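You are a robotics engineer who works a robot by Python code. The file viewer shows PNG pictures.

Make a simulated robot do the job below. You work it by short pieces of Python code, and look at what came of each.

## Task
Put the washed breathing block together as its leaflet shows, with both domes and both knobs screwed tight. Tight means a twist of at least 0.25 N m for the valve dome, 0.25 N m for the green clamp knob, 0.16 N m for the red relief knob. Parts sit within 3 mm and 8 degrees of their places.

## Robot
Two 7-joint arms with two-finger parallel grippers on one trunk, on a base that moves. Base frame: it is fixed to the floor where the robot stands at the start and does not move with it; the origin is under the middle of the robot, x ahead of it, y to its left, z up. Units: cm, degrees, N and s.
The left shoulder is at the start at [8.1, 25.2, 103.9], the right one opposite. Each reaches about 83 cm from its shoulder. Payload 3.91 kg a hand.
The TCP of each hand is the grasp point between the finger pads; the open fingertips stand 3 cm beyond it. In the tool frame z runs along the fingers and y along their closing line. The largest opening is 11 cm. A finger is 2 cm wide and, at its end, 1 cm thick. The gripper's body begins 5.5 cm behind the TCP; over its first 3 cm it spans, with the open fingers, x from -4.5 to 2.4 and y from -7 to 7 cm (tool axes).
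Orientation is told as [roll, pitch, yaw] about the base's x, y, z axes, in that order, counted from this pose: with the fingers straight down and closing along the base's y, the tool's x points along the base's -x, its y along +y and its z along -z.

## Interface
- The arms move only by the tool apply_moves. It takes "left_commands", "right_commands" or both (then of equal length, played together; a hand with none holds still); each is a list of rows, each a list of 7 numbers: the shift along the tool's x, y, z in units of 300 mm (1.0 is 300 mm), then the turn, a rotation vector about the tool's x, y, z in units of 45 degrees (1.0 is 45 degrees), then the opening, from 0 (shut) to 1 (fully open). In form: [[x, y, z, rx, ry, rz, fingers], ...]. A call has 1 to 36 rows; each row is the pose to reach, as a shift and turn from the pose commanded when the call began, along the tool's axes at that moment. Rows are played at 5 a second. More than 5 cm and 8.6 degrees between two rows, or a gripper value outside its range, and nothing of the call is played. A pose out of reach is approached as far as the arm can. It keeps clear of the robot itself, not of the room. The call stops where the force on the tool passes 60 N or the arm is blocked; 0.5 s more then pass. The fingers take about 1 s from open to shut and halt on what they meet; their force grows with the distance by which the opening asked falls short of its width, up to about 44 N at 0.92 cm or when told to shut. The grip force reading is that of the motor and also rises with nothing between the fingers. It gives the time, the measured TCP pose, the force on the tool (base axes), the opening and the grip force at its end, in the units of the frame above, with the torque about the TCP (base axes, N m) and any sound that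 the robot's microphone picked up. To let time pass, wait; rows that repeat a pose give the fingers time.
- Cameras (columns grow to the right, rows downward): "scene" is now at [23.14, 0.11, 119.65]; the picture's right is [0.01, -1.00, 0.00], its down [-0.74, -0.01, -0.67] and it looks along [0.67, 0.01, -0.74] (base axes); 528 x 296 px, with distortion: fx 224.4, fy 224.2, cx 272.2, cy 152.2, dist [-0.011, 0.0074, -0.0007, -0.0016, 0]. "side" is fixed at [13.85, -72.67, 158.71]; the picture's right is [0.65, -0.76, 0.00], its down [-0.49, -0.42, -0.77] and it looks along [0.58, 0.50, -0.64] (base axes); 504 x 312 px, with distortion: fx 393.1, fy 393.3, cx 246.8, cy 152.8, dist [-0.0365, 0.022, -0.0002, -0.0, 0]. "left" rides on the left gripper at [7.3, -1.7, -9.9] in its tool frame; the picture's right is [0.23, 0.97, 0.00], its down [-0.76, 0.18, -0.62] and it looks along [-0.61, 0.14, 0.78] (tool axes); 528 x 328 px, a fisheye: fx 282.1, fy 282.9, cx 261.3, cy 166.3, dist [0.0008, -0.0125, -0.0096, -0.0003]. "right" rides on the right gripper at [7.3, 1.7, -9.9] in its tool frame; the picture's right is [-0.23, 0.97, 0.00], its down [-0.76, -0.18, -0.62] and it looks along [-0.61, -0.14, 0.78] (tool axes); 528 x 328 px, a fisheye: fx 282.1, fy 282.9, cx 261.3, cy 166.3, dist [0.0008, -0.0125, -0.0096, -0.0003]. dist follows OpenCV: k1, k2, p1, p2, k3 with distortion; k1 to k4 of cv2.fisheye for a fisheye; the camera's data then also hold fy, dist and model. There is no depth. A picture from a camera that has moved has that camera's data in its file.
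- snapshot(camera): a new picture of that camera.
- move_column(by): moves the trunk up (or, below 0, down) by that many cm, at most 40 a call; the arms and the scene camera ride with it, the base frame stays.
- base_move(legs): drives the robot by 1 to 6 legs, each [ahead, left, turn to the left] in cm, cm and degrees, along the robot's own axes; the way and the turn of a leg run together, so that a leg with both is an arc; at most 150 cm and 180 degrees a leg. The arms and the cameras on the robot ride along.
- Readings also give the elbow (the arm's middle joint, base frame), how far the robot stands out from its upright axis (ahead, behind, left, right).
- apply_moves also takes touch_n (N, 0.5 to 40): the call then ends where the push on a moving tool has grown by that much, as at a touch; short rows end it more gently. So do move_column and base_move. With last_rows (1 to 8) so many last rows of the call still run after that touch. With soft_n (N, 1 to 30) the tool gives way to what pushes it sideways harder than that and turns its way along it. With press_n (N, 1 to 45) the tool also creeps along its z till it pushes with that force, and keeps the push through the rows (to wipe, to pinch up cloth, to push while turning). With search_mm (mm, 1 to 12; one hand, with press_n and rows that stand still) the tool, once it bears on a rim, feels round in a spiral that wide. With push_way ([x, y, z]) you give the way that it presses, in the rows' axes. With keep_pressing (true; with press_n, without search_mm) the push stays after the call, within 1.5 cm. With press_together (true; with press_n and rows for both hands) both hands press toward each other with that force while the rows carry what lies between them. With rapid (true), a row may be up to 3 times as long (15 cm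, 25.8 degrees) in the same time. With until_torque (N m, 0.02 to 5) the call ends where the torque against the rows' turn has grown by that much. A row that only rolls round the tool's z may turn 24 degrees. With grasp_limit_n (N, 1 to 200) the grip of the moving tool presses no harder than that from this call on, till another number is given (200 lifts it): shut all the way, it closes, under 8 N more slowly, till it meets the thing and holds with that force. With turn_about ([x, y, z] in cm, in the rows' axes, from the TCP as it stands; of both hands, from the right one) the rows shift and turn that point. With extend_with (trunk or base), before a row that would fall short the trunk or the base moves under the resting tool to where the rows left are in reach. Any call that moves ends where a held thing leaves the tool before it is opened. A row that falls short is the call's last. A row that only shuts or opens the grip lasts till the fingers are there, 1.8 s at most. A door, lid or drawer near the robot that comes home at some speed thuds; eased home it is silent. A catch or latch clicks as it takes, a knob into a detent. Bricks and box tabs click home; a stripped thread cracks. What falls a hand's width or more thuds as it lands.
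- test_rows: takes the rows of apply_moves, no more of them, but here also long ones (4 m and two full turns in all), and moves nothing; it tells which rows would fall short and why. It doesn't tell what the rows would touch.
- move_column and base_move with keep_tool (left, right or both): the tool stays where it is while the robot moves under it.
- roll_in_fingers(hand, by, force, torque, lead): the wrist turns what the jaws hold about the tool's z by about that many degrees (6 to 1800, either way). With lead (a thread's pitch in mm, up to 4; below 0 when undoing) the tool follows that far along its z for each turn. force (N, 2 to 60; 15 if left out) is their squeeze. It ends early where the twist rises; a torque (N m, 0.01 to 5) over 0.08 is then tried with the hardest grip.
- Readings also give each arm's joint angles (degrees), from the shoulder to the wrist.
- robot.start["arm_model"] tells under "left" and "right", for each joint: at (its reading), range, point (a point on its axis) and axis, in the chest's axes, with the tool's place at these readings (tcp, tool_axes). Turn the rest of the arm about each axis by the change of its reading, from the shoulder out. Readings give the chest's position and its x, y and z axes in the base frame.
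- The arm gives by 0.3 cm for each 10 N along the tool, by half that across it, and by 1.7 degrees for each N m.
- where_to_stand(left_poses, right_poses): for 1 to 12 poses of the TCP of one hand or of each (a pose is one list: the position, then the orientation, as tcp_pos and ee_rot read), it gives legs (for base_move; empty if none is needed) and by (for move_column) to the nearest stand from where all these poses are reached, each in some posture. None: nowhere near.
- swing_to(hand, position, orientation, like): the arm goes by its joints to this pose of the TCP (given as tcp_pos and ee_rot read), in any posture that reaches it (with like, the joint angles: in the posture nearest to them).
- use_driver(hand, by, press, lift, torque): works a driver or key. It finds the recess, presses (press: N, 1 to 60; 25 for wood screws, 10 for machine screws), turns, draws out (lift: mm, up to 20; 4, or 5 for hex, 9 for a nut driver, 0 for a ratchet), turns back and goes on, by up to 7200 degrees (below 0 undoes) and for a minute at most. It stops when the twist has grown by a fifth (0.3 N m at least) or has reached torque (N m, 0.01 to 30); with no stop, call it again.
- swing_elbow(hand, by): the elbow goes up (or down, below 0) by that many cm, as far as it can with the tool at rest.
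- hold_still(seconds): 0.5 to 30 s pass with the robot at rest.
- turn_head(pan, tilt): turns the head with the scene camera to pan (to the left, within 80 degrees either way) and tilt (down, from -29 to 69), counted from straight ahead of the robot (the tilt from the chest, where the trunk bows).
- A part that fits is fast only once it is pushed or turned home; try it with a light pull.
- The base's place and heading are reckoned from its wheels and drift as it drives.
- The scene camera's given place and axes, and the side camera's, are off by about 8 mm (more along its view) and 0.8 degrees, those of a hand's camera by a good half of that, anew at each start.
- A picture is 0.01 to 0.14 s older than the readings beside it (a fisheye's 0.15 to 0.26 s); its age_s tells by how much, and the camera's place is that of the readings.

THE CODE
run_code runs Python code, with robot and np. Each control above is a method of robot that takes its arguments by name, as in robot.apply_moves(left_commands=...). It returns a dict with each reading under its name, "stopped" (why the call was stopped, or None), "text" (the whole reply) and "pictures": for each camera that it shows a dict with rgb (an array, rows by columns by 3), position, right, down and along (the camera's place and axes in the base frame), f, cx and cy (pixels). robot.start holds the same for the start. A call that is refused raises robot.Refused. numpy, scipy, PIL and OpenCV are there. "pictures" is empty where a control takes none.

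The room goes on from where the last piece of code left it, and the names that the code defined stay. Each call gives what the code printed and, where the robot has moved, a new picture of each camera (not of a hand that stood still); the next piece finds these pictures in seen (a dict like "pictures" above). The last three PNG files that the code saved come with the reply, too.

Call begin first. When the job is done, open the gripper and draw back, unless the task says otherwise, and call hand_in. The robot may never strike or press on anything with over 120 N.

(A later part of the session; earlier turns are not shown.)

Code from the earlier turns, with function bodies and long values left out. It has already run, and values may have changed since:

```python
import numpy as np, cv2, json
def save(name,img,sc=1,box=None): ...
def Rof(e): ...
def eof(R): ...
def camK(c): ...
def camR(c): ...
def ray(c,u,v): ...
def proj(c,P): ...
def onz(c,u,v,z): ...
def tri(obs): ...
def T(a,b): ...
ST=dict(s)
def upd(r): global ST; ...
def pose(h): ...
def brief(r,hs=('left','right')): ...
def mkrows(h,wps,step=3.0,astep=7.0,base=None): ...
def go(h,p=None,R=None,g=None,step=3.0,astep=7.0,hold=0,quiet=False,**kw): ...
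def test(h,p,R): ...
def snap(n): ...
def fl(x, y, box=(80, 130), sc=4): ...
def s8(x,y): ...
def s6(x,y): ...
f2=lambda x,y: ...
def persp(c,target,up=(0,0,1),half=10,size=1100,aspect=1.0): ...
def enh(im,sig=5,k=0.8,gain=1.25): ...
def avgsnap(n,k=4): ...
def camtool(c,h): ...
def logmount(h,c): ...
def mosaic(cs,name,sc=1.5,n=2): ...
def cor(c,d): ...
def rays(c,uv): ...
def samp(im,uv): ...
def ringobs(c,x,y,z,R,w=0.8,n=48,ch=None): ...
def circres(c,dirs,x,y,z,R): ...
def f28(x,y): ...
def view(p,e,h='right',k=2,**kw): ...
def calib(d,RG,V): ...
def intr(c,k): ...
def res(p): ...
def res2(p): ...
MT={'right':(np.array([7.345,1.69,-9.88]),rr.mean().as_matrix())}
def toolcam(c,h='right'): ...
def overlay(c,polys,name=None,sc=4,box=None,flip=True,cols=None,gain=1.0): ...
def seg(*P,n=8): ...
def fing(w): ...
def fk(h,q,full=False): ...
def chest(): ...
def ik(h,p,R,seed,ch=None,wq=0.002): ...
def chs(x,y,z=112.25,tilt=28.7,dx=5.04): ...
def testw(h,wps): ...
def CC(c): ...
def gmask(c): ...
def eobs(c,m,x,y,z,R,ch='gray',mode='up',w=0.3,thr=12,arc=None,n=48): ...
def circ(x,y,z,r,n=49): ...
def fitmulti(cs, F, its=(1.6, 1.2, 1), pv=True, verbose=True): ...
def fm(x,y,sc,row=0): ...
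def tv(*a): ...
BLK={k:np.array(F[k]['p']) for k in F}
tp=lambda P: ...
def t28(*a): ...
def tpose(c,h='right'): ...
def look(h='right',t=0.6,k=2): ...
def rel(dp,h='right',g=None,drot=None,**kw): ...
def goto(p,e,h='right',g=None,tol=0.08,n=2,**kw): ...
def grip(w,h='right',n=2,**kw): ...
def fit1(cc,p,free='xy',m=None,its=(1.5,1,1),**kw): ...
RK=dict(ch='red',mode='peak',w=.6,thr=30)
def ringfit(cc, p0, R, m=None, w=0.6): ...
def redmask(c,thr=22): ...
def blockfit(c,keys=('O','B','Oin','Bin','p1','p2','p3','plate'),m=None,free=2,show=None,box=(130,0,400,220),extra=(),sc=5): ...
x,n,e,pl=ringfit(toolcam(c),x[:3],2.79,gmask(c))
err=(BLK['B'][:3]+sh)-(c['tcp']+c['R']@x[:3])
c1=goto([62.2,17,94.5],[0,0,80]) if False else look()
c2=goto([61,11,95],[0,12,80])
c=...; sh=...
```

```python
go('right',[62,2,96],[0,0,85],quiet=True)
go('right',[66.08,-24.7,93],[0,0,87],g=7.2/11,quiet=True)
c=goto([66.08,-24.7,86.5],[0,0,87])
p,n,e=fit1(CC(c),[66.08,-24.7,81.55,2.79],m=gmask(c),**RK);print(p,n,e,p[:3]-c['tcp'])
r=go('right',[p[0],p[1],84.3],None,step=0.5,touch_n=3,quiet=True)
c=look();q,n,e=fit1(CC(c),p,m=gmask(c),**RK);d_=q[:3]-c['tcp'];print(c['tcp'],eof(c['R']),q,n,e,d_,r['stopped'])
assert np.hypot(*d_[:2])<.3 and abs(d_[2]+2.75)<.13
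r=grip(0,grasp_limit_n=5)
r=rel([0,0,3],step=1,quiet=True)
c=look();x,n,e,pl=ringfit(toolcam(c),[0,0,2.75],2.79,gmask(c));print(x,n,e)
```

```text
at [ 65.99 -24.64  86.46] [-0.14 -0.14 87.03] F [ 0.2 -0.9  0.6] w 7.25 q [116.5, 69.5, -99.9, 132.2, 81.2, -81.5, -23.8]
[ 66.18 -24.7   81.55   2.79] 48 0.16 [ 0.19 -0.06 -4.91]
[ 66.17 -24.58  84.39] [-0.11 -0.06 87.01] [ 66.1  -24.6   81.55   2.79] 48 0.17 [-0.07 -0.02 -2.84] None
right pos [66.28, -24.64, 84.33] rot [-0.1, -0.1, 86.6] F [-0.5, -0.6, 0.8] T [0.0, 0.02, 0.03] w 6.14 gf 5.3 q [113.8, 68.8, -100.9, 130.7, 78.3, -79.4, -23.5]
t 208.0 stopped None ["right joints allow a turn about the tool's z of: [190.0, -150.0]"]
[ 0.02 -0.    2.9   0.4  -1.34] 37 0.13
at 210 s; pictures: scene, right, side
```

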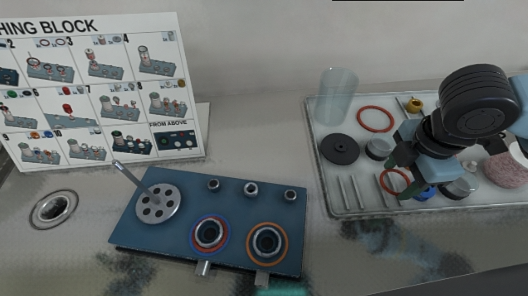

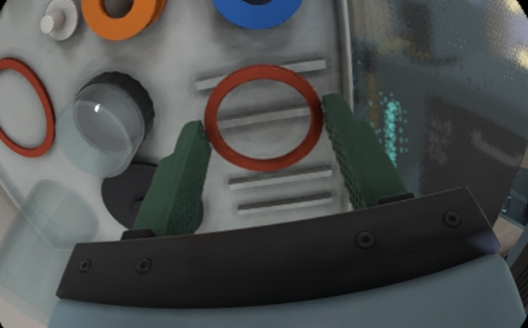

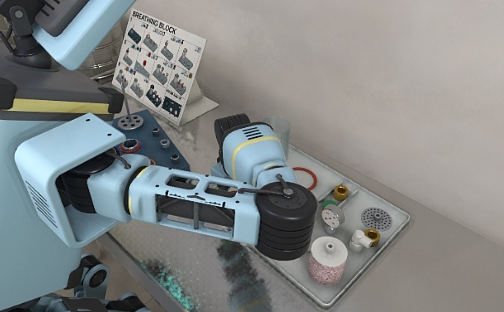

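```python
r=rel([0,0,-2.5],step=.7,quiet=True)
r=rel([0,0,-0.8],step=.08,touch_n=3)
c=look();x,n,e,pl=ringfit(toolcam(c),[0,0,2.75],2.79,gmask(c));print(x,n,e,c['tcp'],c['F'])
r=rel([0,0,3],step=1,quiet=True)
c=look();x,n,e,pl=ringfit(toolcam(c),[0,0,2.75],2.79,gmask(c));print(x,n,e)
```

```text
right pos [66.27, -24.63, 84.34] rot [-0.1, -0.1, 86.6] F [0.5, -0.6, 2.4] T [0.0, 0.03, 0.01] w 6.14 gf 5.6 q [112.6, 68.8, -99.7, 130.7, 78.1, -79.8, -23.5]
t 213.5 stopped stopped in row 10 (right hand): the force on the tool changed by as much as was asked; the commanded pose now lies on the row's line, as far along as the tool got ["right joints allow a turn about the tool's z of: [190.0, -150.0]", "stopped in row 10 (right hand): the force on the tool changed by as much as was asked; the commanded pose now lies on the row's line, as far along as the tool got"]
[ 0.03  0.01  2.78 -0.43 -0.26] 37 0.16 [ 66.23 -24.58  84.37] [ 0.1  0.4 -0.5]
[ 0.03  0.02  2.85 -0.07 -1.03] 37 0.15
at 216 s; pictures: scene, side
```

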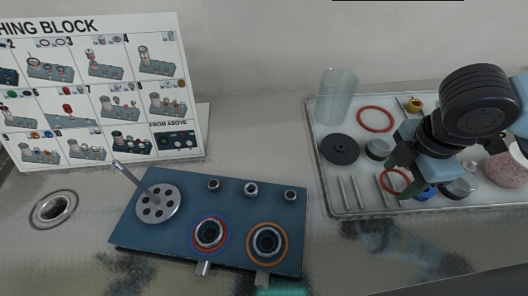

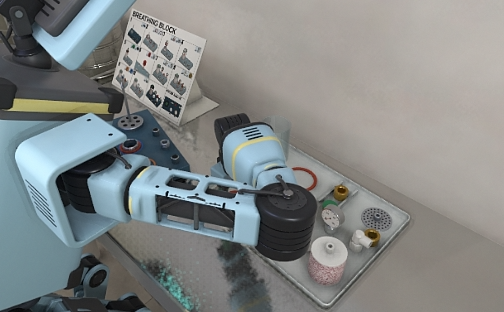

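```python
HP=x[:3].copy()
rel([0,0,5],quiet=True)
go('right',[58.3,3.4,92.5],[0,0,80],quiet=True)
c=goto([58.29,3.39,90.0],[0,0,80])
def ringerr(key,keys,R=2.79,show=None):
    global HP
    c=look();sh=blockfit(c,keys=keys,m=redmask(c),show=show)
    x,n,e,pl=ringfit(toolcam(c),HP,R,gmask(c));err=(BLK[key][:3]+sh)-(c['tcp']+c['R']@x[:3]);print('ring',x,n,e,'err',err,'tcp',c['tcp'],'F',c['F']);return err
KO=('Oin','B','Bin','p3','p2')
err=ringerr('O',KO)
rel([err[0],err[1],-0.45],step=.2,hold=1,quiet=True)
err=ringerr('O',KO,show='a.png')
```

```text
at [58.28  3.42 90.08] [-0.13 -0.01 80.02] F [-0.2 -0.5 -0.6] w 6.14 q [118.9, 14.6, -94.3, 129.1, 87.3, -86.8, 34.6]
block shift [0.118, 0.052, 0.0] [('Oin', 30), ('p3', 48), ('p2', 30)] 0.77
ring [  0.99   0.29  -0.35 -17.21 -17.07] 15 1.08 err [ 0.59  0.94 -5.62] tcp [58.28  3.43 90.08] F [-0.5  0.1 -0.4]
block shift [0.1, -0.05, 0.0] [('Oin', 20), ('Bin', 13), ('p3', 48), ('p2', 38)] 0.77
ring [ 0.    0.01  2.84 -0.53 -1.68] 35 0.28 err [-0.65 -1.06 -2.13] tcp [59.05  4.4  89.79] F [-0.7 -0.1 -1. ]
at 224 s; pictures: scene, right, side, a.png
```

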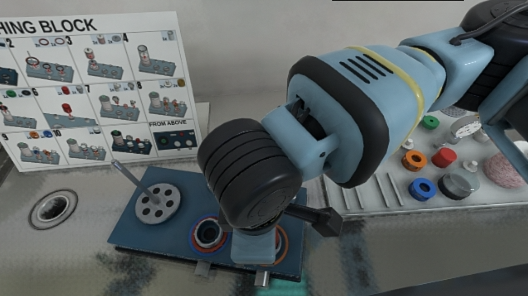

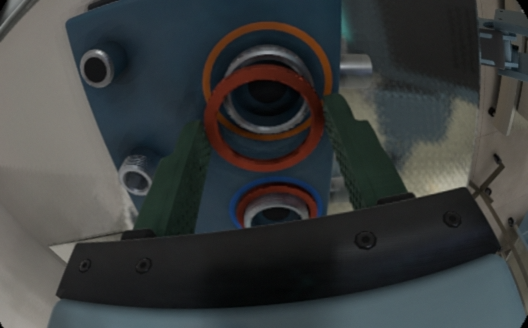

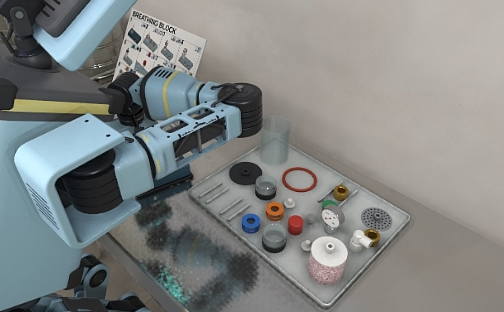

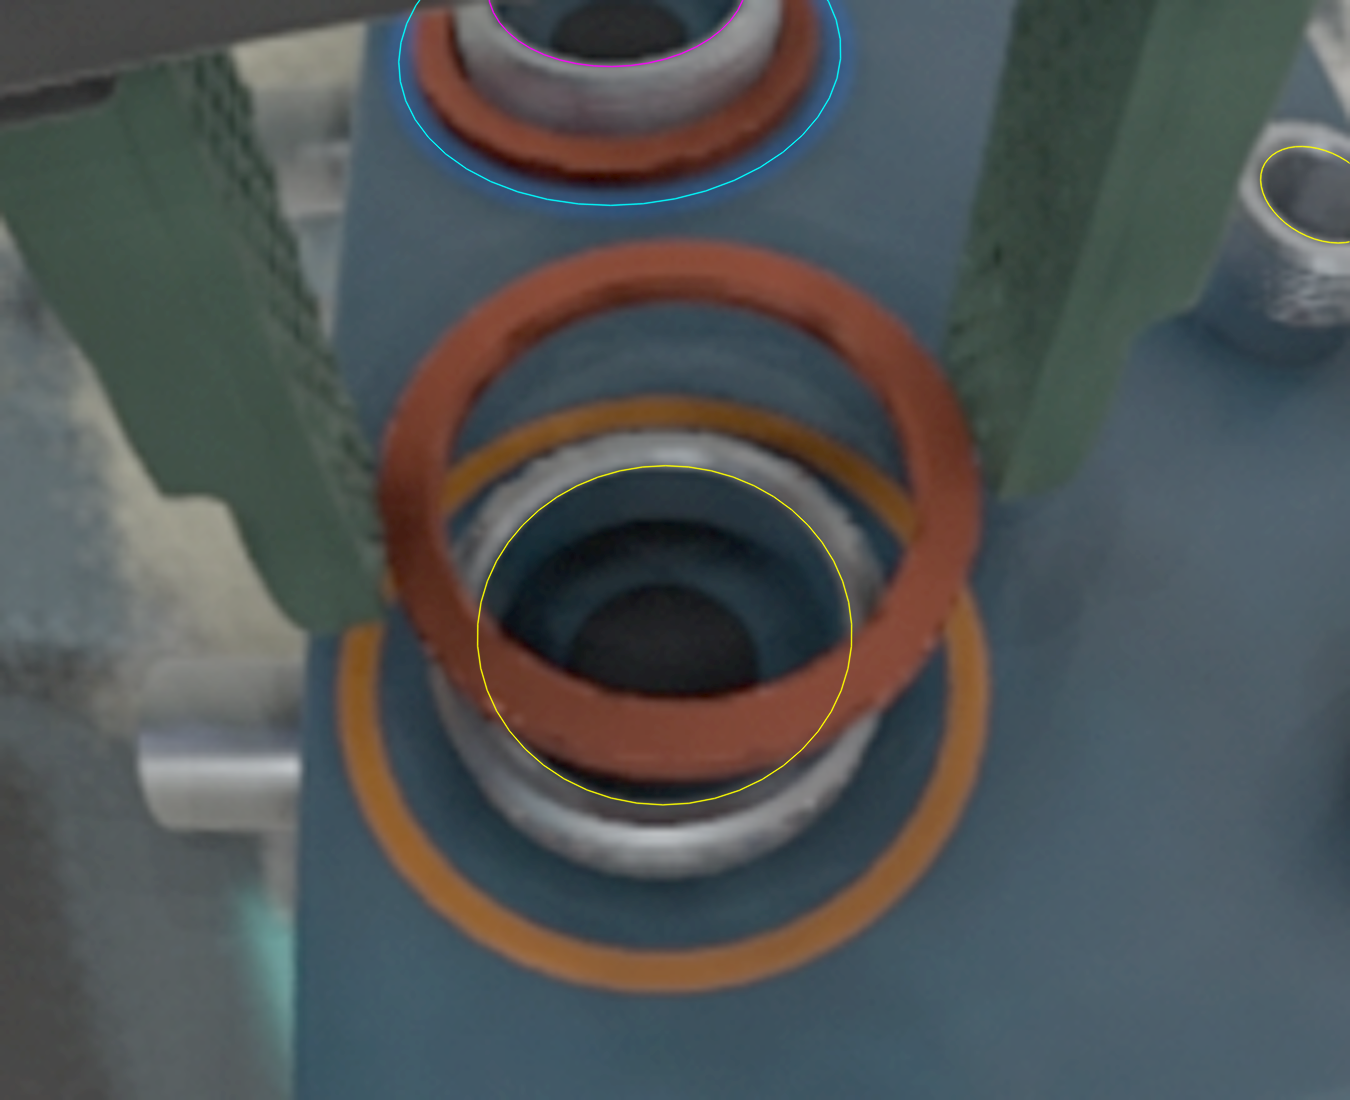

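```python
HP=np.array([0,0.01,2.84])
def herr(key,keys,show=None,m=redmask,**kw):
    c=look();sh=blockfit(c,keys=keys,m=m(c) if m else None,show=show,**kw)
    err=(BLK[key][:3]+sh)-(c['tcp']+c['R']@HP);print('err',err,'tcp',c['tcp'],eof(c['R']),'F',c['F']);return err
rel([-.65,-1.06,0],step=.4,hold=1,quiet=True)
err=herr('O',KO)
if np.hypot(*err[:2])<.4:
    rel([err[0],err[1],-0.3],step=.2,hold=1,quiet=True)
    err=herr('O',KO,show='a.png')
```

```text
block shift [0.128, 0.034, 0.0] [('Oin', 34), ('p3', 48), ('p2', 28)] 0.99
err [ 0.11  0.16 -2.37] tcp [58.32  3.27 90.03] [-0.15 -0.01 79.93] F [0.  0.4 0.4]
block shift [0.028, 0.011, 0.0] [('Oin', 29), ('p3', 48), ('p2', 31)] 0.76
err [-0.01 -0.17 -1.92] tcp [58.33  3.56 89.57] [-0.06 -0.03 80.08] F [0.6 0.1 0.4]
at 227 s; pictures: scene, right, side, a.png
```

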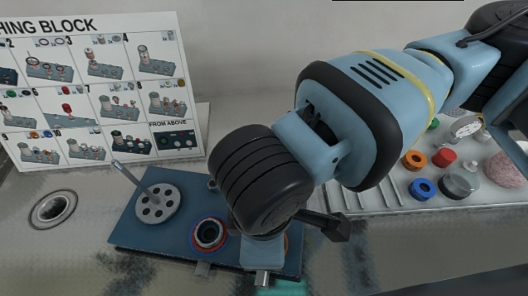

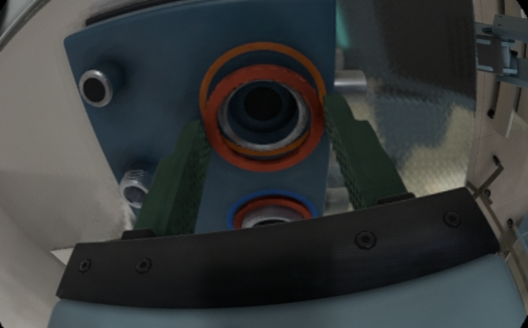

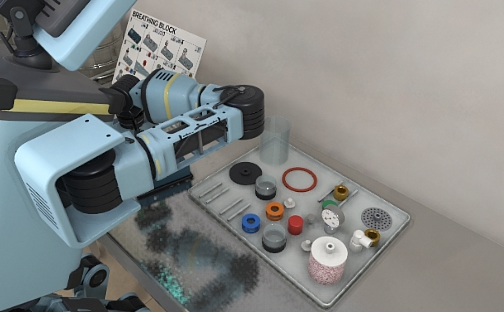

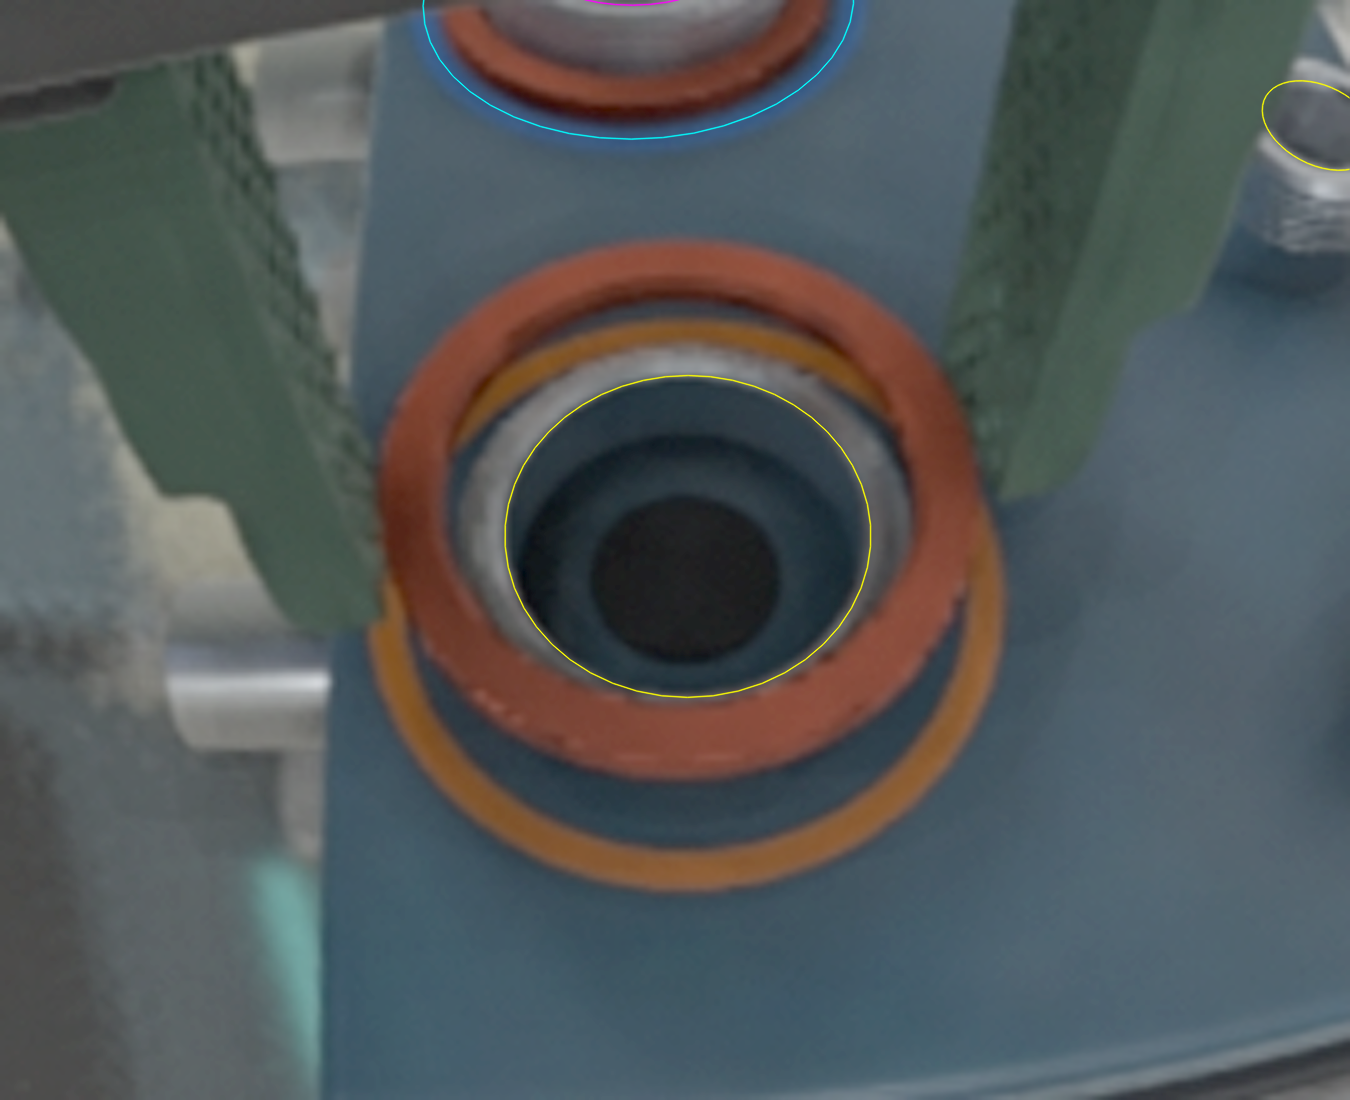

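```python
rel([0,-.11,-0.2],step=.2,hold=1,quiet=True)
err=herr('O',KO)
if np.hypot(*err[:2])<.15:
    r=rel([err[0]*.5,err[1]*.5,err[2]+0.3],step=.08,touch_n=4)
    err=herr('O',KO,show='a.png')
```

```text
block shift [0.157, -0.025, 0.0] [('Oin', 36), ('p3', 48), ('p2', 29)] 0.83
err [ 0.07  0.01 -1.71] tcp [58.38  3.36 89.36] [-0.13  0.01 79.97] F [-0.1 -0.1  0.1]
right pos [58.41, 3.49, 87.91] rot [-0.1, -0.1, 80.0] F [-0.9, 1.5, 0.1] T [-0.01, -0.01, 0.0] w 6.14 gf 5.9 q [116.6, 14.4, -97.3, 128.2, 83.5, -85.2, 34.1]
t 232.8 stopped stopped in row 18 (right hand): the force on the tool changed by as much as was asked; the commanded pose now lies on the row's line, as far along as the tool got ["right joints allow a turn about the tool's z of: [140.0, -200.0]", "stopped in row 18 (right hand): the force on the tool changed by as much as was asked; the commanded pose now lies on the row's line, as far along as the tool got"]
block shift [0.054, 0.056, 0.0] [('Oin', 44), ('p3', 48), ('p2', 29)] 1.03
err [-0.06 -0.08 -0.23] tcp [58.41  3.53 87.89] [-0.08  0.08 79.95] F [ 0.3 -0.1  0.9]
at 233 s; pictures: scene, right, side, a.png
```

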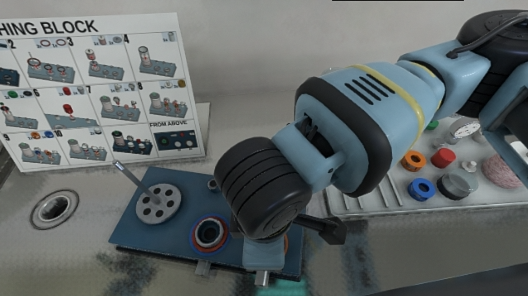

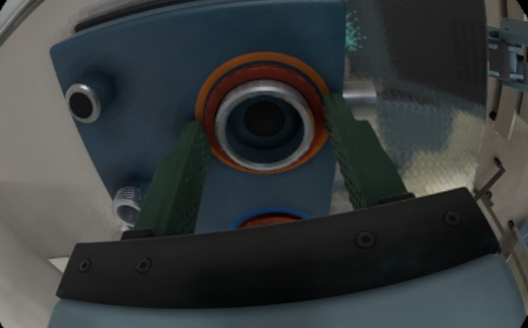

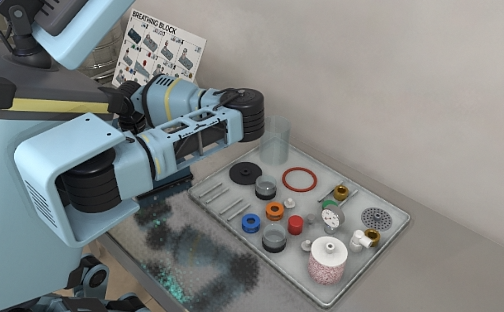

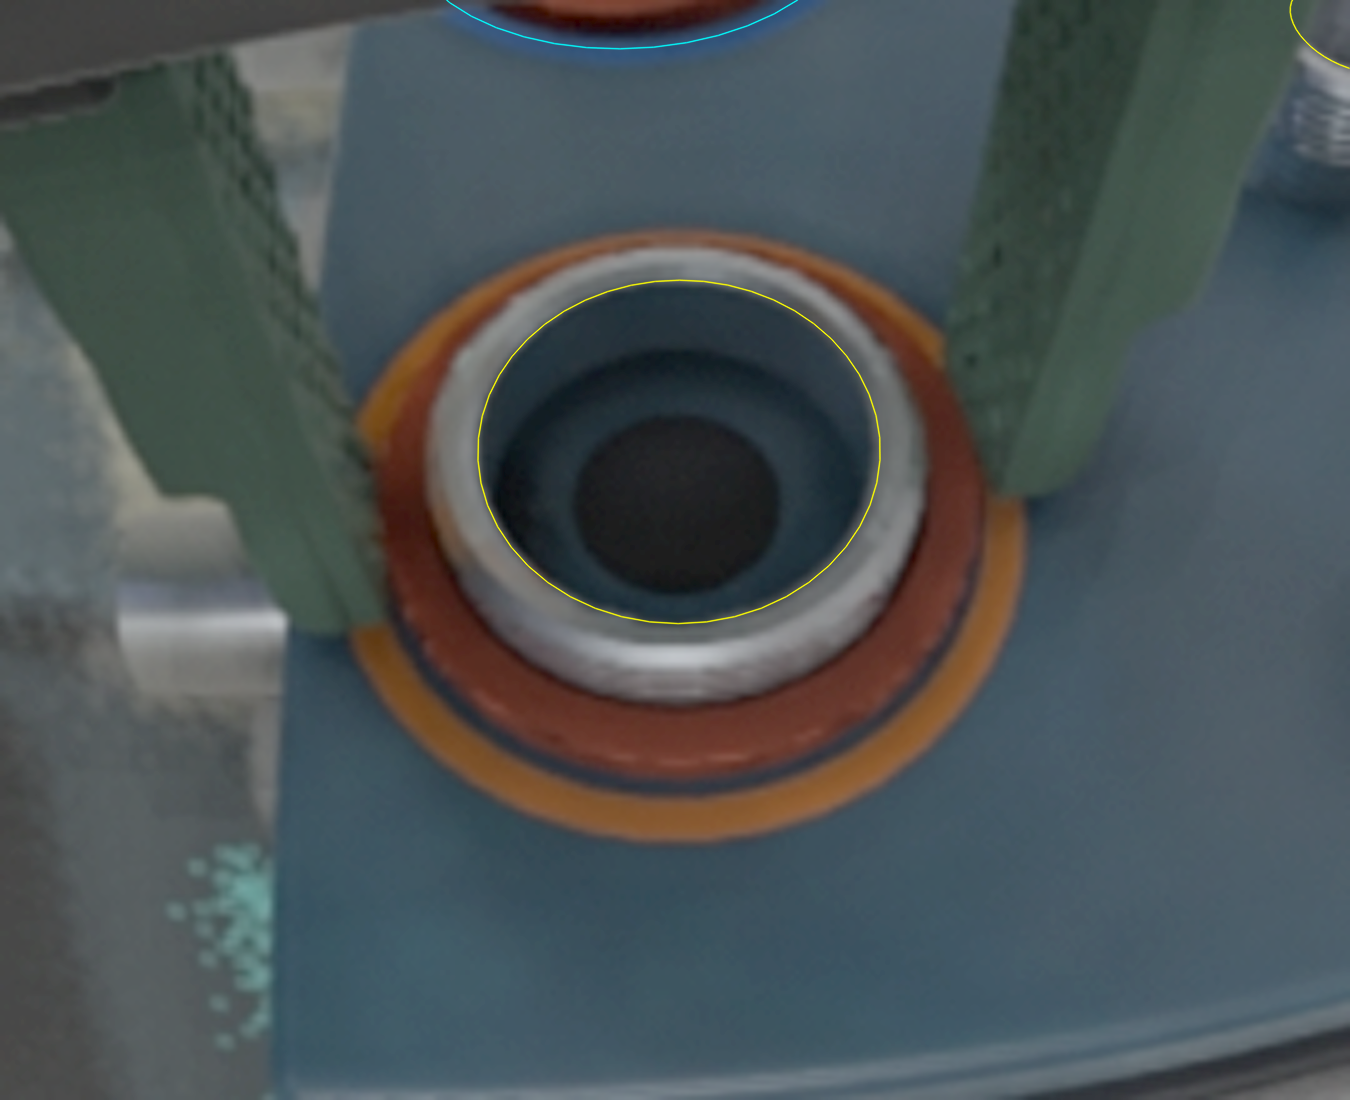

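```python
grip(7.2);rel([0,0,6],step=1.5,quiet=True)
def boxpts(x0,x1,y0,y1,z0,z1,s=.5):
    ax=[np.linspace(a,b,max(2,int(abs(b-a)/s)+1)) for a,b in((x0,x1),(y0,y1),(z0,z1))]
    G=np.stack(np.meshgrid(*ax,indexing='ij'),-1);m=np.ones(G.shape[:3],bool);m[1:-1,1:-1,1:-1]=False;return G[m]
def handpts(w):
    P={'f+':np.vstack([boxpts(-1,1,w/2,w/2+1.05,0,3,.33),boxpts(-1.1,1.1,w/2,w/2+1.7,-4.5,0)]),'f-':np.vstack([boxpts(-1,1,-w/2-1.05,-w/2,0,3,.33),boxpts(-1.1,1.1,-w/2-1.7,-w/2,-4.5,0)]),
    'carr':np.vstack([boxpts(-1.3,1.3,w/2,w/2+1.9,-5.5,-4.3),boxpts(-1.3,1.3,-w/2-1.9,-w/2,-5.5,-4.3)]),
    'palm':boxpts(-2.4,2.4,-7,7,-11,-5.5),'box':boxpts(-4.5,-2.4,-3.5,3.5,-11,-6.5),'flange':boxpts(-3.7,3.7,-3.7,3.7,-15,-11,1),'wrist':boxpts(-4.5,4.5,-4.5,4.5,-23.5,-15,1)}
    Rm=MT['right'][1];P['cam']=boxpts(-1.8,1.8,-1.8,1.8,-3,0.3)@Rm.T+MT['right'][0]
    P['bracket']=np.vstack([np.linspace([3.5,.8+dy,-13+dz],[8,1.8+dy,-11.5+dz],10) for dy in(-.6,.6) for dz in(-.6,.6)])
    return P
OB={'lid':(78.25,-17.8,4.8,81.4),'lidhub':(78.25,-17.8,1.3,82),'tube':(89.8,-19.0,4.7,93),'dome1':(76.2,-26.8,3.1,84.8),'dome2':(64.1,-39.05,3.1,84.8),'orange':(71.55,-33.48,2.35,82.8),'blue':(64.45,-31.4,2.35,82.8),'red':(70.9,-40.46,1.8,83.9),
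'green':(81.87,-43.75,1.92,82.7),'brass1':(88.57,-43.19,1.88,82.85),'brass2':(80.02,-56.74,1.88,82.85),'sieve':(87.4,-54.65,3.9,80.9),'sievehub':(87.4,-54.65,.9,82.1),'disc1':(76.6,-34.7,1.5,82.7),'disc2':(68.4,-46.2,1.5,82.7),'poppet':(75.1,-42.2,1.1,82.9),
'cart':(65.45,-52.63,3.95,88.1),'carthub':(65.45,-52.63,.9,89.7),'elbow':(76.1,-55.2,1.5,85.8),'elbows':(76.0,-57.2,1.2,85.8),'gauge':(76.6,-47.5,2.8,88.3),
'rod':(68.6,22.58,.4,100.6),'plate':(68.6,22.58,4.1,86.05),'B':(61.53,13.27,2.45,86.05),'O':(58.3,3.39,2.45,86.05),'p1':(70.48,12.1,1.1,86.85),'p2':(68.19,5.04,1.35,86.9),'p3':(65.76,-2.25,1.1,86.85)}
def clear(p,e,w,skip=(),n=5):
    R=Rof(e) if np.shape(e)==(3,) else e;out=[]
    for k,P in handpts(w).items():
        W=P@R.T+p
        for o,(x,y,r,zt) in OB.items():
            if o in skip: continue
            dr=np.hypot(W[:,0]-x,W[:,1]-y)-r;dz=W[:,2]-zt
            out.append((round(float(np.where((dr>0)&(dz>0),np.hypot(dr,dz),np.maximum(dr,dz)).min()),2),k,o))
    return sorted(out)[:n]
def tcp_for(G,e,hp): return np.array(G,float)-Rof(e)@np.array(hp,float)
for yaw in (-10,0,10,15,20,30):
    e=[0,-36,yaw];p=tcp_for([86.65,-30.96,80.85],e,[.85,0,2.8]);print(yaw,p,clear(p,e,10.8),test('right',p,e)[:60])
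for yaw in (0,20,40,60,70):
    e=[0,-36,yaw];p=tcp_for([68.6,22.58,85.17],e,[.85,0,2.8]);print(yaw,p,clear(p,e,9.8,skip=('plate',)),testw('right',[(p+[0,0,18],e),(p,e)])[:150])
```

```text
right pos [58.42, 3.48, 87.91] rot [-0.1, -0.1, 80.0] F [-0.1, 0.1, -0.3] T [0.01, 0.0, 0.01] w 7.06 gf 0.0 q [116.6, 14.4, -97.3, 128.2, 83.5, -85.2, 34.2]
t 234.6 stopped None ["right joints allow a turn about the tool's z of: [140.0, -200.0]"]
-10 [ 85.71 -30.79  83.61] [(0.45, 'cam', 'dome1'), (0.64, 'f+', 'tube'), (1.4, 'carr', 'tube'), (1.55, 'palm', 'tube'), (2.57, 'palm', 'dome1')] every row is in reach
0 [ 85.69 -30.96  83.61] [(0.73, 'cam', 'dome1'), (1.02, 'f+', 'tube'), (2.22, 'palm', 'dome1'), (2.57, 'carr', 'tube'), (2.63, 'palm', 'tube')] every row is in reach
10 [ 85.71 -31.13  83.61] [(1.11, 'cam', 'dome1'), (1.26, 'f+', 'tube'), (1.88, 'palm', 'dome1'), (2.45, 'cam', 'orange'), (2.46, 'carr', 'dome1')] every row is in reach
15 [ 85.72 -31.21  83.61] [(1.53, 'f+', 'tube'), (1.79, 'cam', 'dome1'), (1.85, 'palm', 'dome1'), (2.06, 'carr', 'dome1'), (2.22, 'f+', 'dome1')] every row is in reach
20 [ 85.75 -31.29  83.61] [(1.71, 'carr', 'dome1'), (1.73, 'f+', 'dome1'), (1.85, 'palm', 'dome1'), (1.88, 'f+', 'tube'), (2.57, 'cam', 'orange')] every row is in reach
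30 [ 85.82 -31.44  83.61] [(0.9, 'f+', 'dome1'), (1.53, 'carr', 'dome1'), (1.85, 'palm', 'dome1'), (2.31, 'cam', 'red'), (2.77, 'f+', 'tube')] every row is in reach
0 [67.64 22.58 87.93] [(0.74, 'box', 'rod'), (1.85, 'palm', 'rod'), (3.44, 'f-', 'p1'), (3.56, 'f-', 'B'), (4.06, 'flange', 'rod')] right hand would fall short: row 6, 7, 8, 9 (row 6: the arm would meet the robot's body; short by 3.8 cm and 13.0 degrees; another posture of the arm 
20 [67.7  22.25 87.93] [(0.74, 'box', 'rod'), (1.85, 'palm', 'rod'), (2.83, 'f-', 'p1'), (4.06, 'flange', 'rod'), (4.5, 'f+', 'rod')] every row is in reach
40 [67.87 21.96 87.93] [(0.74, 'box', 'rod'), (1.85, 'palm', 'rod'), (3.06, 'f-', 'p1'), (3.63, 'cam', 'B'), (4.06, 'flange', 'rod')] every row is in reach
60 [68.12 21.75 87.93] [(0.74, 'box', 'rod'), (1.85, 'palm', 'rod'), (3.52, 'cam', 'B'), (4.06, 'flange', 'rod'), (4.22, 'palm', 'p1')] every row is in reach
70 [68.27 21.68 87.93] [(0.74, 'box', 'rod'), (1.85, 'palm', 'rod'), (3.69, 'cam', 'B'), (4.06, 'flange', 'rod'), (4.5, 'f+', 'rod')] every row is in reach
at 236 s; pictures: scene, right, side
```

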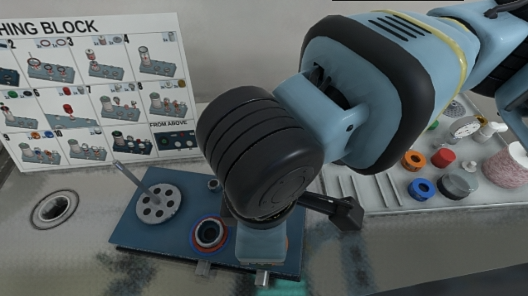

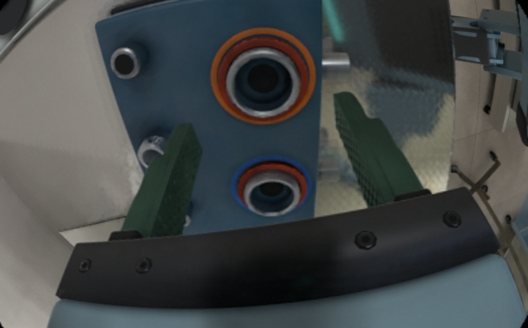

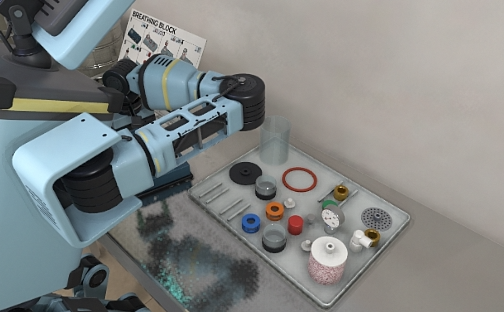

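```python
E1=[0,-39,18];HP=np.array([.81,0,2.77])
G=np.array([86.65,-30.96,80.87]);p=tcp_for(G,E1,HP);print(p,clear(p,E1,10.8))
go('right',[68,-15,99],[0,-10,50],g=10.9/11,quiet=True)
go('right',p+[-3,-1,14],E1,quiet=True);print(ST['right_elbow'])
c=goto(p+[0,0,5],E1);print(ST['right_elbow'])
q,n,e=fit1(CC(c),[*G,4.56],m=gmask(c),**RK);print(q,n,e)
overlay(CC(c),[circ(*q)],'a.png',4,(90,0,440,220))
```

```text
[ 85.59 -31.3   83.53] [(1.45, 'carr', 'dome1'), (1.5, 'palm', 'dome1'), (1.57, 'f+', 'dome1'), (1.76, 'cam', 'orange'), (1.78, 'f+', 'tube')]
[44.73, -52.25, 111.41]
at [ 85.69 -31.22  88.55] [  0.05 -38.87  18.23] F [-0.1 -0.2 -0.3] w 10.95 q [101.2, 71.1, -84.5, 107.4, 65.2, -45.3, 26.2]
[48.45, -50.91, 108.1]
[ 86.77 -30.79  80.87   4.56] 27 0.53
at 243 s; pictures: scene, right, side, a.png
```

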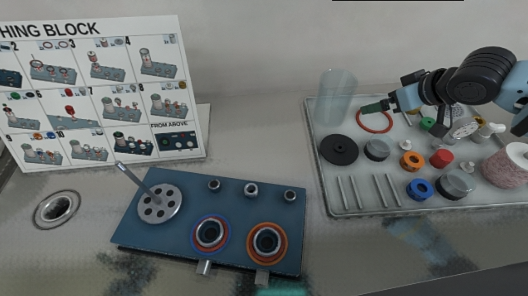

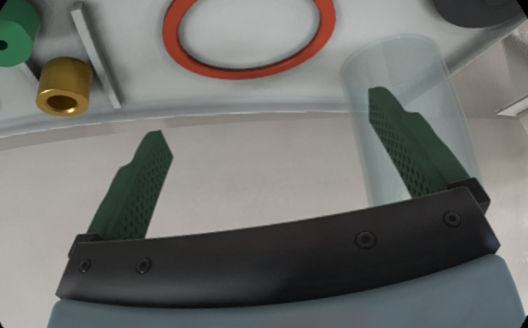

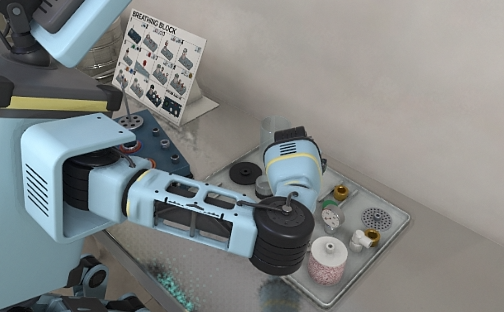

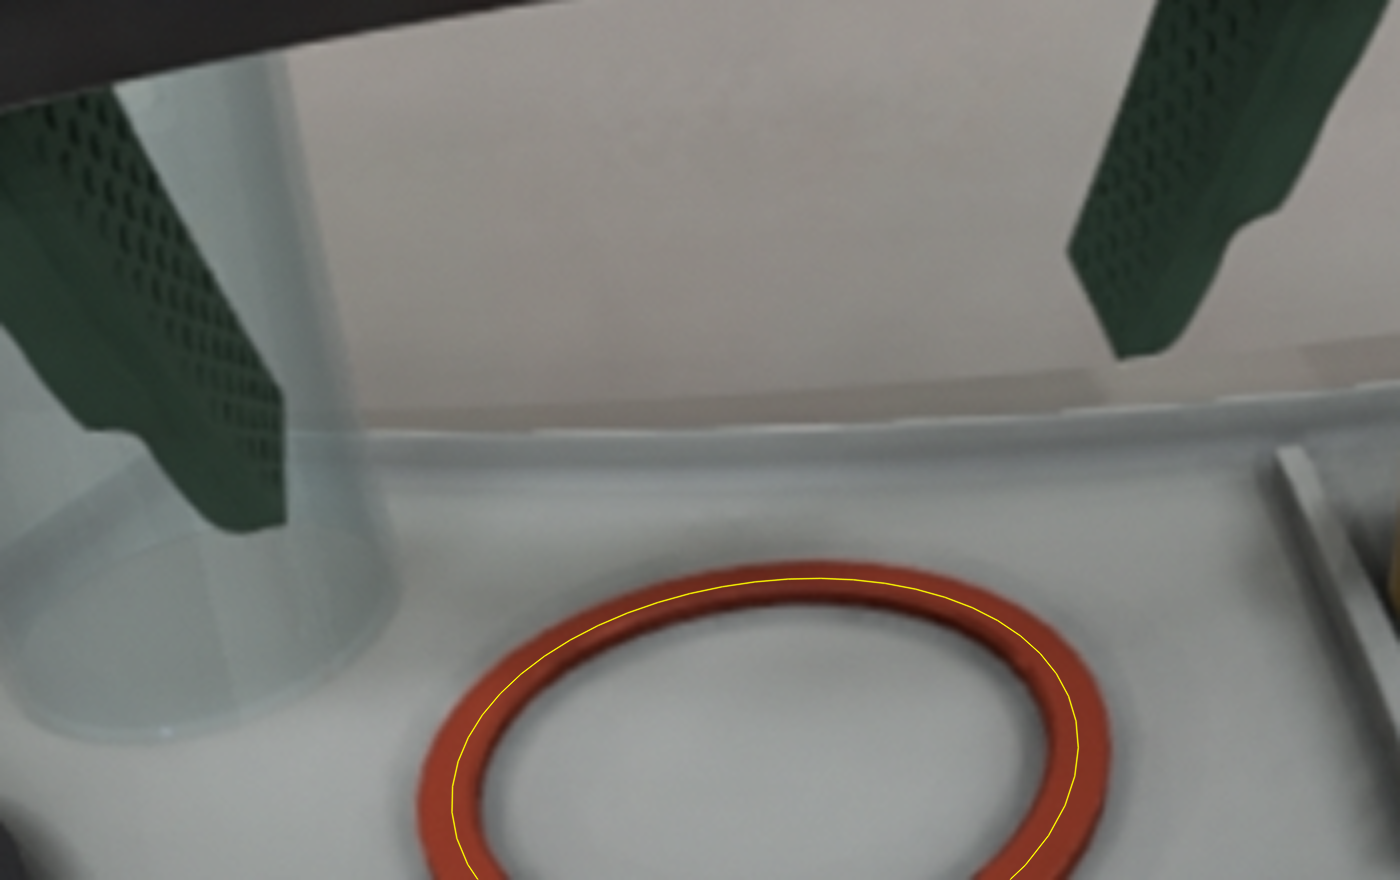

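```python
G=np.array([86.68,-30.88,80.87]);p=tcp_for(G,E1,HP)
r=go('right',p+[0,0,0.8],E1,step=.5,touch_n=3,quiet=True);print(r['stopped'])
c=look();q,n,e=fit1(CC(c),[*G,4.56],'xyz',m=gmask(c),**RK);print(q,n,e,c['tcp'],eof(c['R']),c['R'].T@(q[:3]-c['tcp']),ST['right_elbow'])
d_=q[:3]-(c['tcp']+c['R']@HP);print(d_)
assert np.hypot(*d_[:2])<.4
r=rel([d_[0]*.7,d_[1]*.7,-1.05],step=.06,touch_n=2)
c=look();q,n,e=fit1(CC(c),[*G,4.56],'xyz',m=gmask(c),**RK);print(q,n,e,c['tcp'],eof(c['R']),c['R'].T@(q[:3]-c['tcp']),c['F'],'corner z',(c['tcp']+c['R']@[1,0,3])[2])
overlay(CC(c),[circ(*q)],'a.png',4,(90,0,440,220),gain=1.3)
```

```text
None
[ 86.64 -30.84  80.97   4.56] 41 0.31 [ 85.71 -31.25  84.13] [  0.44 -38.98  17.65] [1.2  0.08 3.09] [48.72, -50.54, 106.78]
[-0.12  0.05 -0.5 ]
right pos [85.68, -31.35, 83.32] rot [0.3, -39.1, 17.8] F [0.5, 0.5, 0.0] T [-0.01, -0.03, 0.02] w 10.95 gf 0.1 q [97.4, 69.2, -88.1, 104.6, 59.4, -38.8, 29.8]
t 249.4 stopped stopped in row 16 (right hand): the force on the tool changed by as much as was asked; the commanded pose now lies on the row's line, as far along as the tool got ["right joints allow a turn about the tool's z of: [150.0, -230.0]", "stopped in row 16 (right hand): the force on the tool changed by as much as was asked; the commanded pose now lies on the row's line, as far along as the tool got"]
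[ 86.65 -30.94  80.91   4.56] 32 0.38 [ 85.64 -31.28  83.39] [  0.29 -39.07  17.74] [0.74 0.01 2.6 ] [-0.6 -0.2  0.4] corner z 80.43214228404948
at 250 s; pictures: scene, right, side, a.png
```

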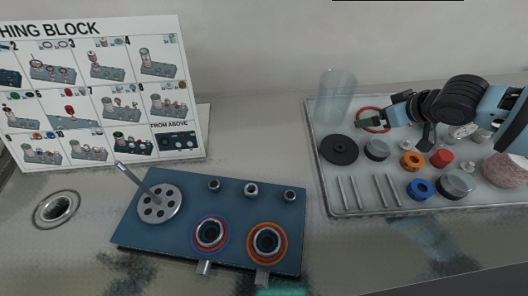

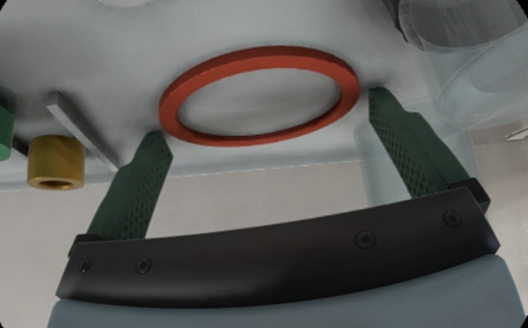

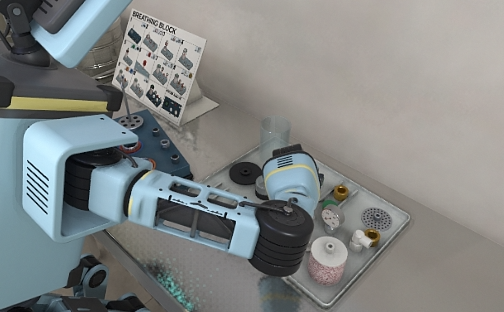

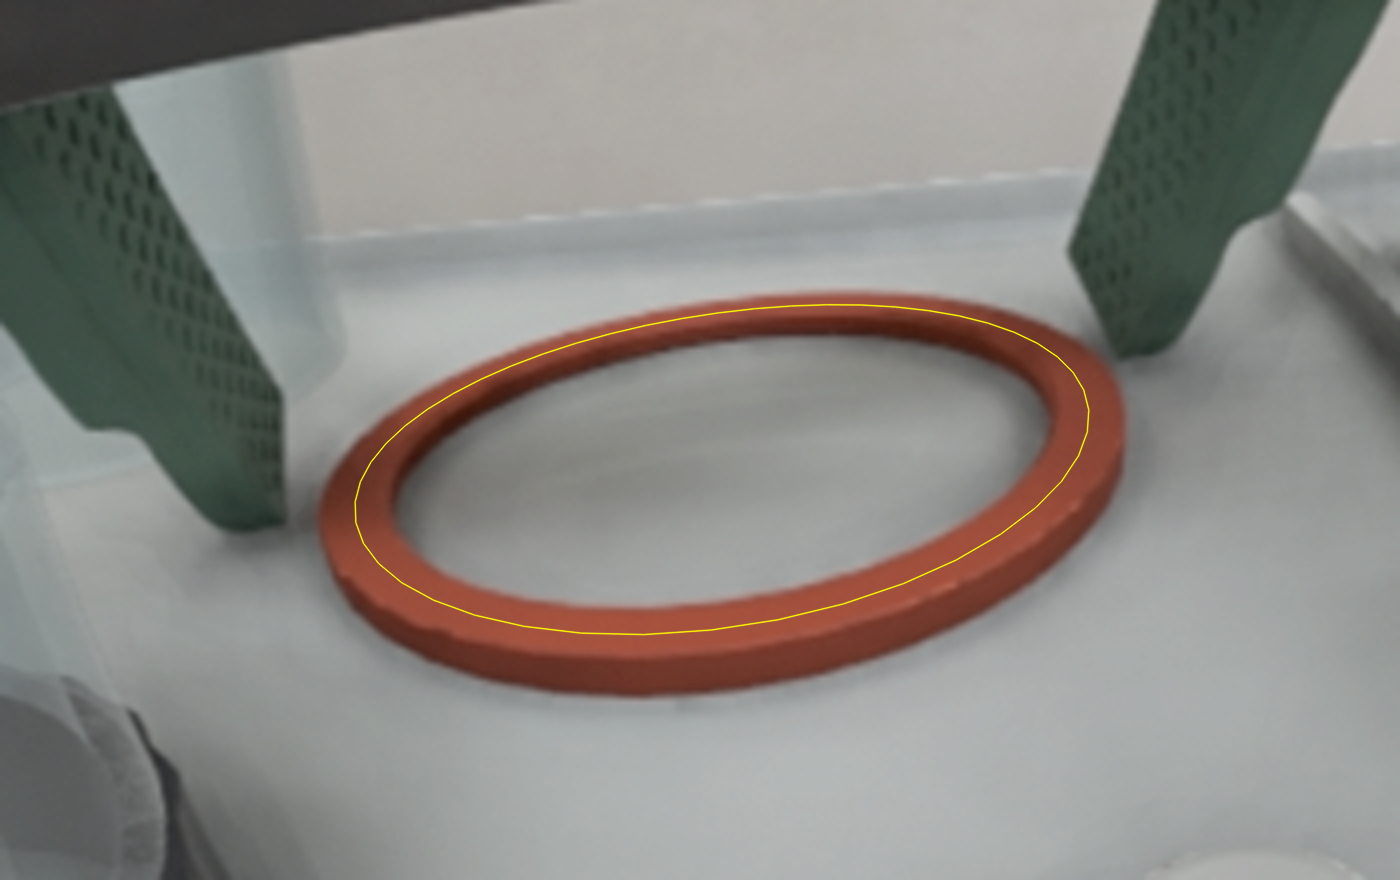

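```python
r=grip(0,grasp_limit_n=7)
r=rel([0,0,1.5],step=.4)
def lvl(c,h='right'):
    # the camera in a level frame that has its origin at the TCP
    cc=CC(c);o=dict(cc);o['position']=np.array(cc['position'])-c['tcp'];return o
c=look();x,n,e,pl=ringfit(lvl(c),c['R']@[.74,0,2.6],4.56,gmask(c));print(x,n,e,c['R'].T@x[:3])
overlay(lvl(c),[pl],'a.png',4,(90,0,440,220),gain=1.3)
```

```text
right pos [85.69, -31.34, 83.32] rot [0.4, -38.9, 17.7] F [-0.7, -0.4, -0.7] T [0.02, -0.02, 0.0] w 9.91 gf 8.6 q [97.4, 69.2, -88.1, 104.6, 59.4, -38.8, 29.8]
t 251.7 stopped None ["right joints allow a turn about the tool's z of: [150.0, -230.0]"]
right pos [85.53, -31.36, 84.86] rot [0.3, -39.2, 17.7] F [0.2, 0.5, 0.6] T [-0.05, 0.01, 0.0] w 9.91 gf 8.7 q [98.6, 70.1, -87.2, 105.8, 61.1, -40.6, 28.8]
t 252.8 stopped None ["right joints allow a turn about the tool's z of: [150.0, -210.0]"]
[ 1.    0.34 -2.54  0.63 -0.17] 22 1.06 [0.78 0.   2.64]
at 253 s; pictures: scene, right, side, a.png
```

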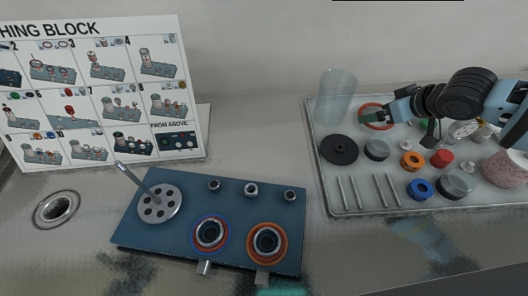

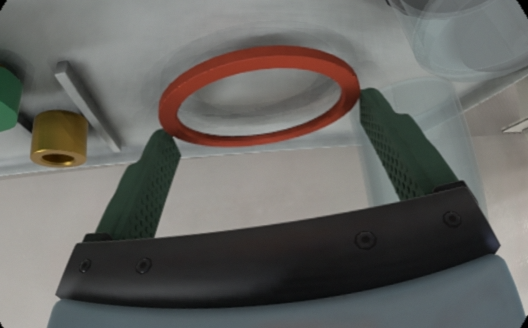

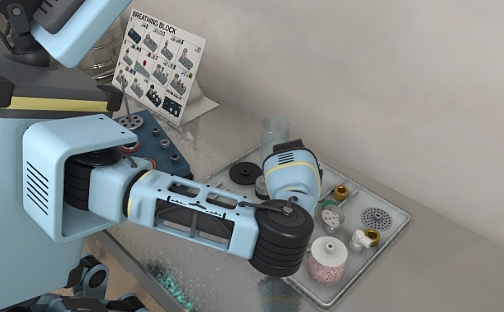

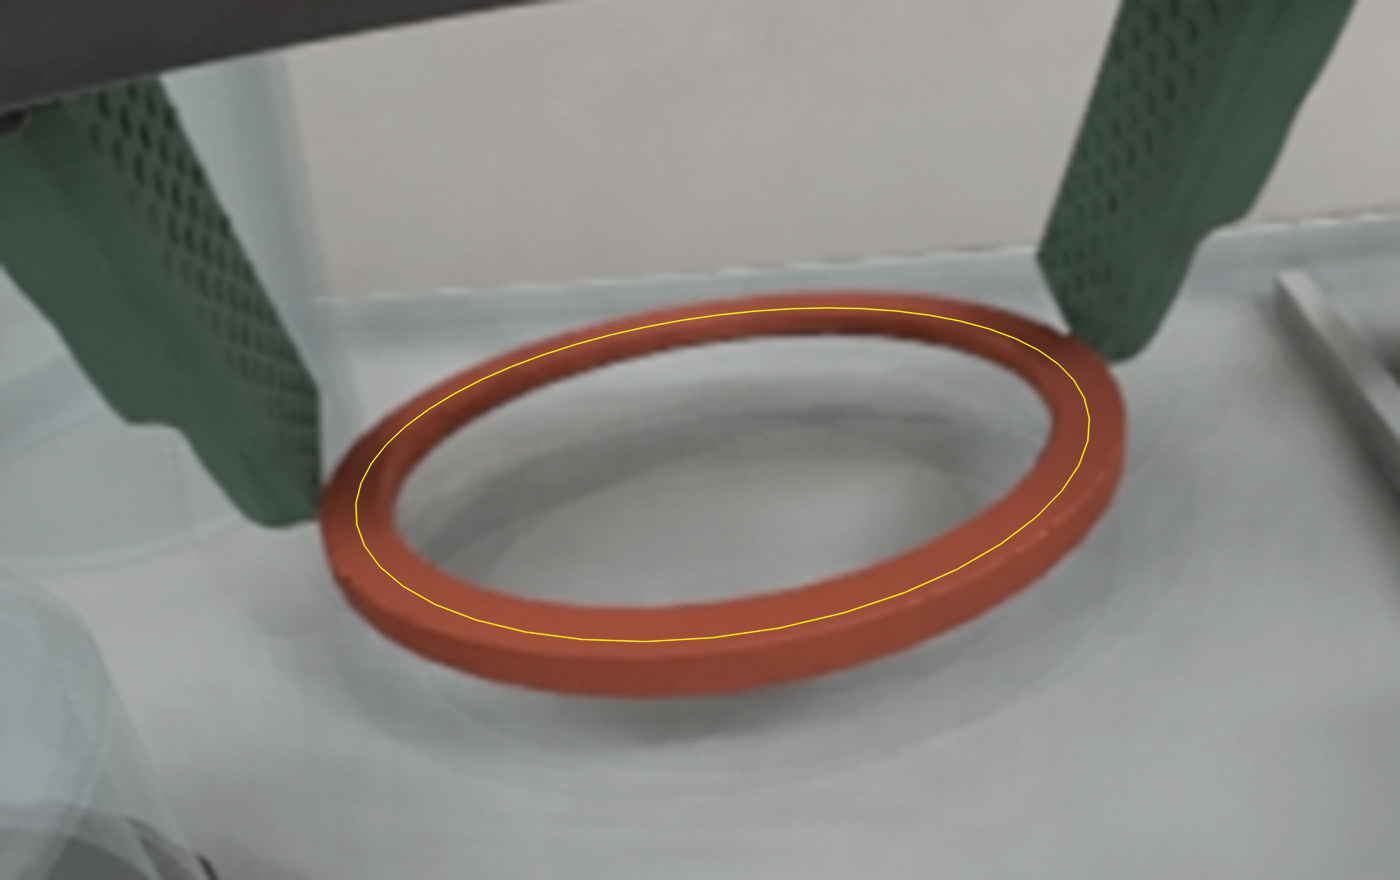

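```python
HP=np.array([.75,0,2.61])
rel([-1,-.5,14],step=1.5,quiet=True)
E2=[0,-39,55]
go('right',[74,-10,104],[0,-39,35],step=2,quiet=True)
c=goto(tcp_for([64.5,16.5,103.5],E2,HP),E2,step=2)
x,n,e,pl=ringfit(lvl(c),c['R']@HP,4.56,gmask(c));print(x,n,e,c['R'].T@x[:3])
rodx=BLK['plate'][:2]
overlay(CC(c),[seg([*rodx,86],[*rodx,100])]+[[[*rodx,z]] for z in (99,100,101,102)],'a.png',4,(90,0,440,220),gain=1.3)
```

```text
at [ 63.89  15.72 105.91] [ -0.04 -39.09  55.  ] F [0.3 0.1 0.8] w 9.91 q [123.8, 9.2, -78.7, 124.8, 67.2, -78.1, 63.6]
[ 0.61  0.91 -2.59  1.32  0.05] 22 0.56 [0.78 0.03 2.7 ]
at 264 s; pictures: scene, right, side, a.png
```

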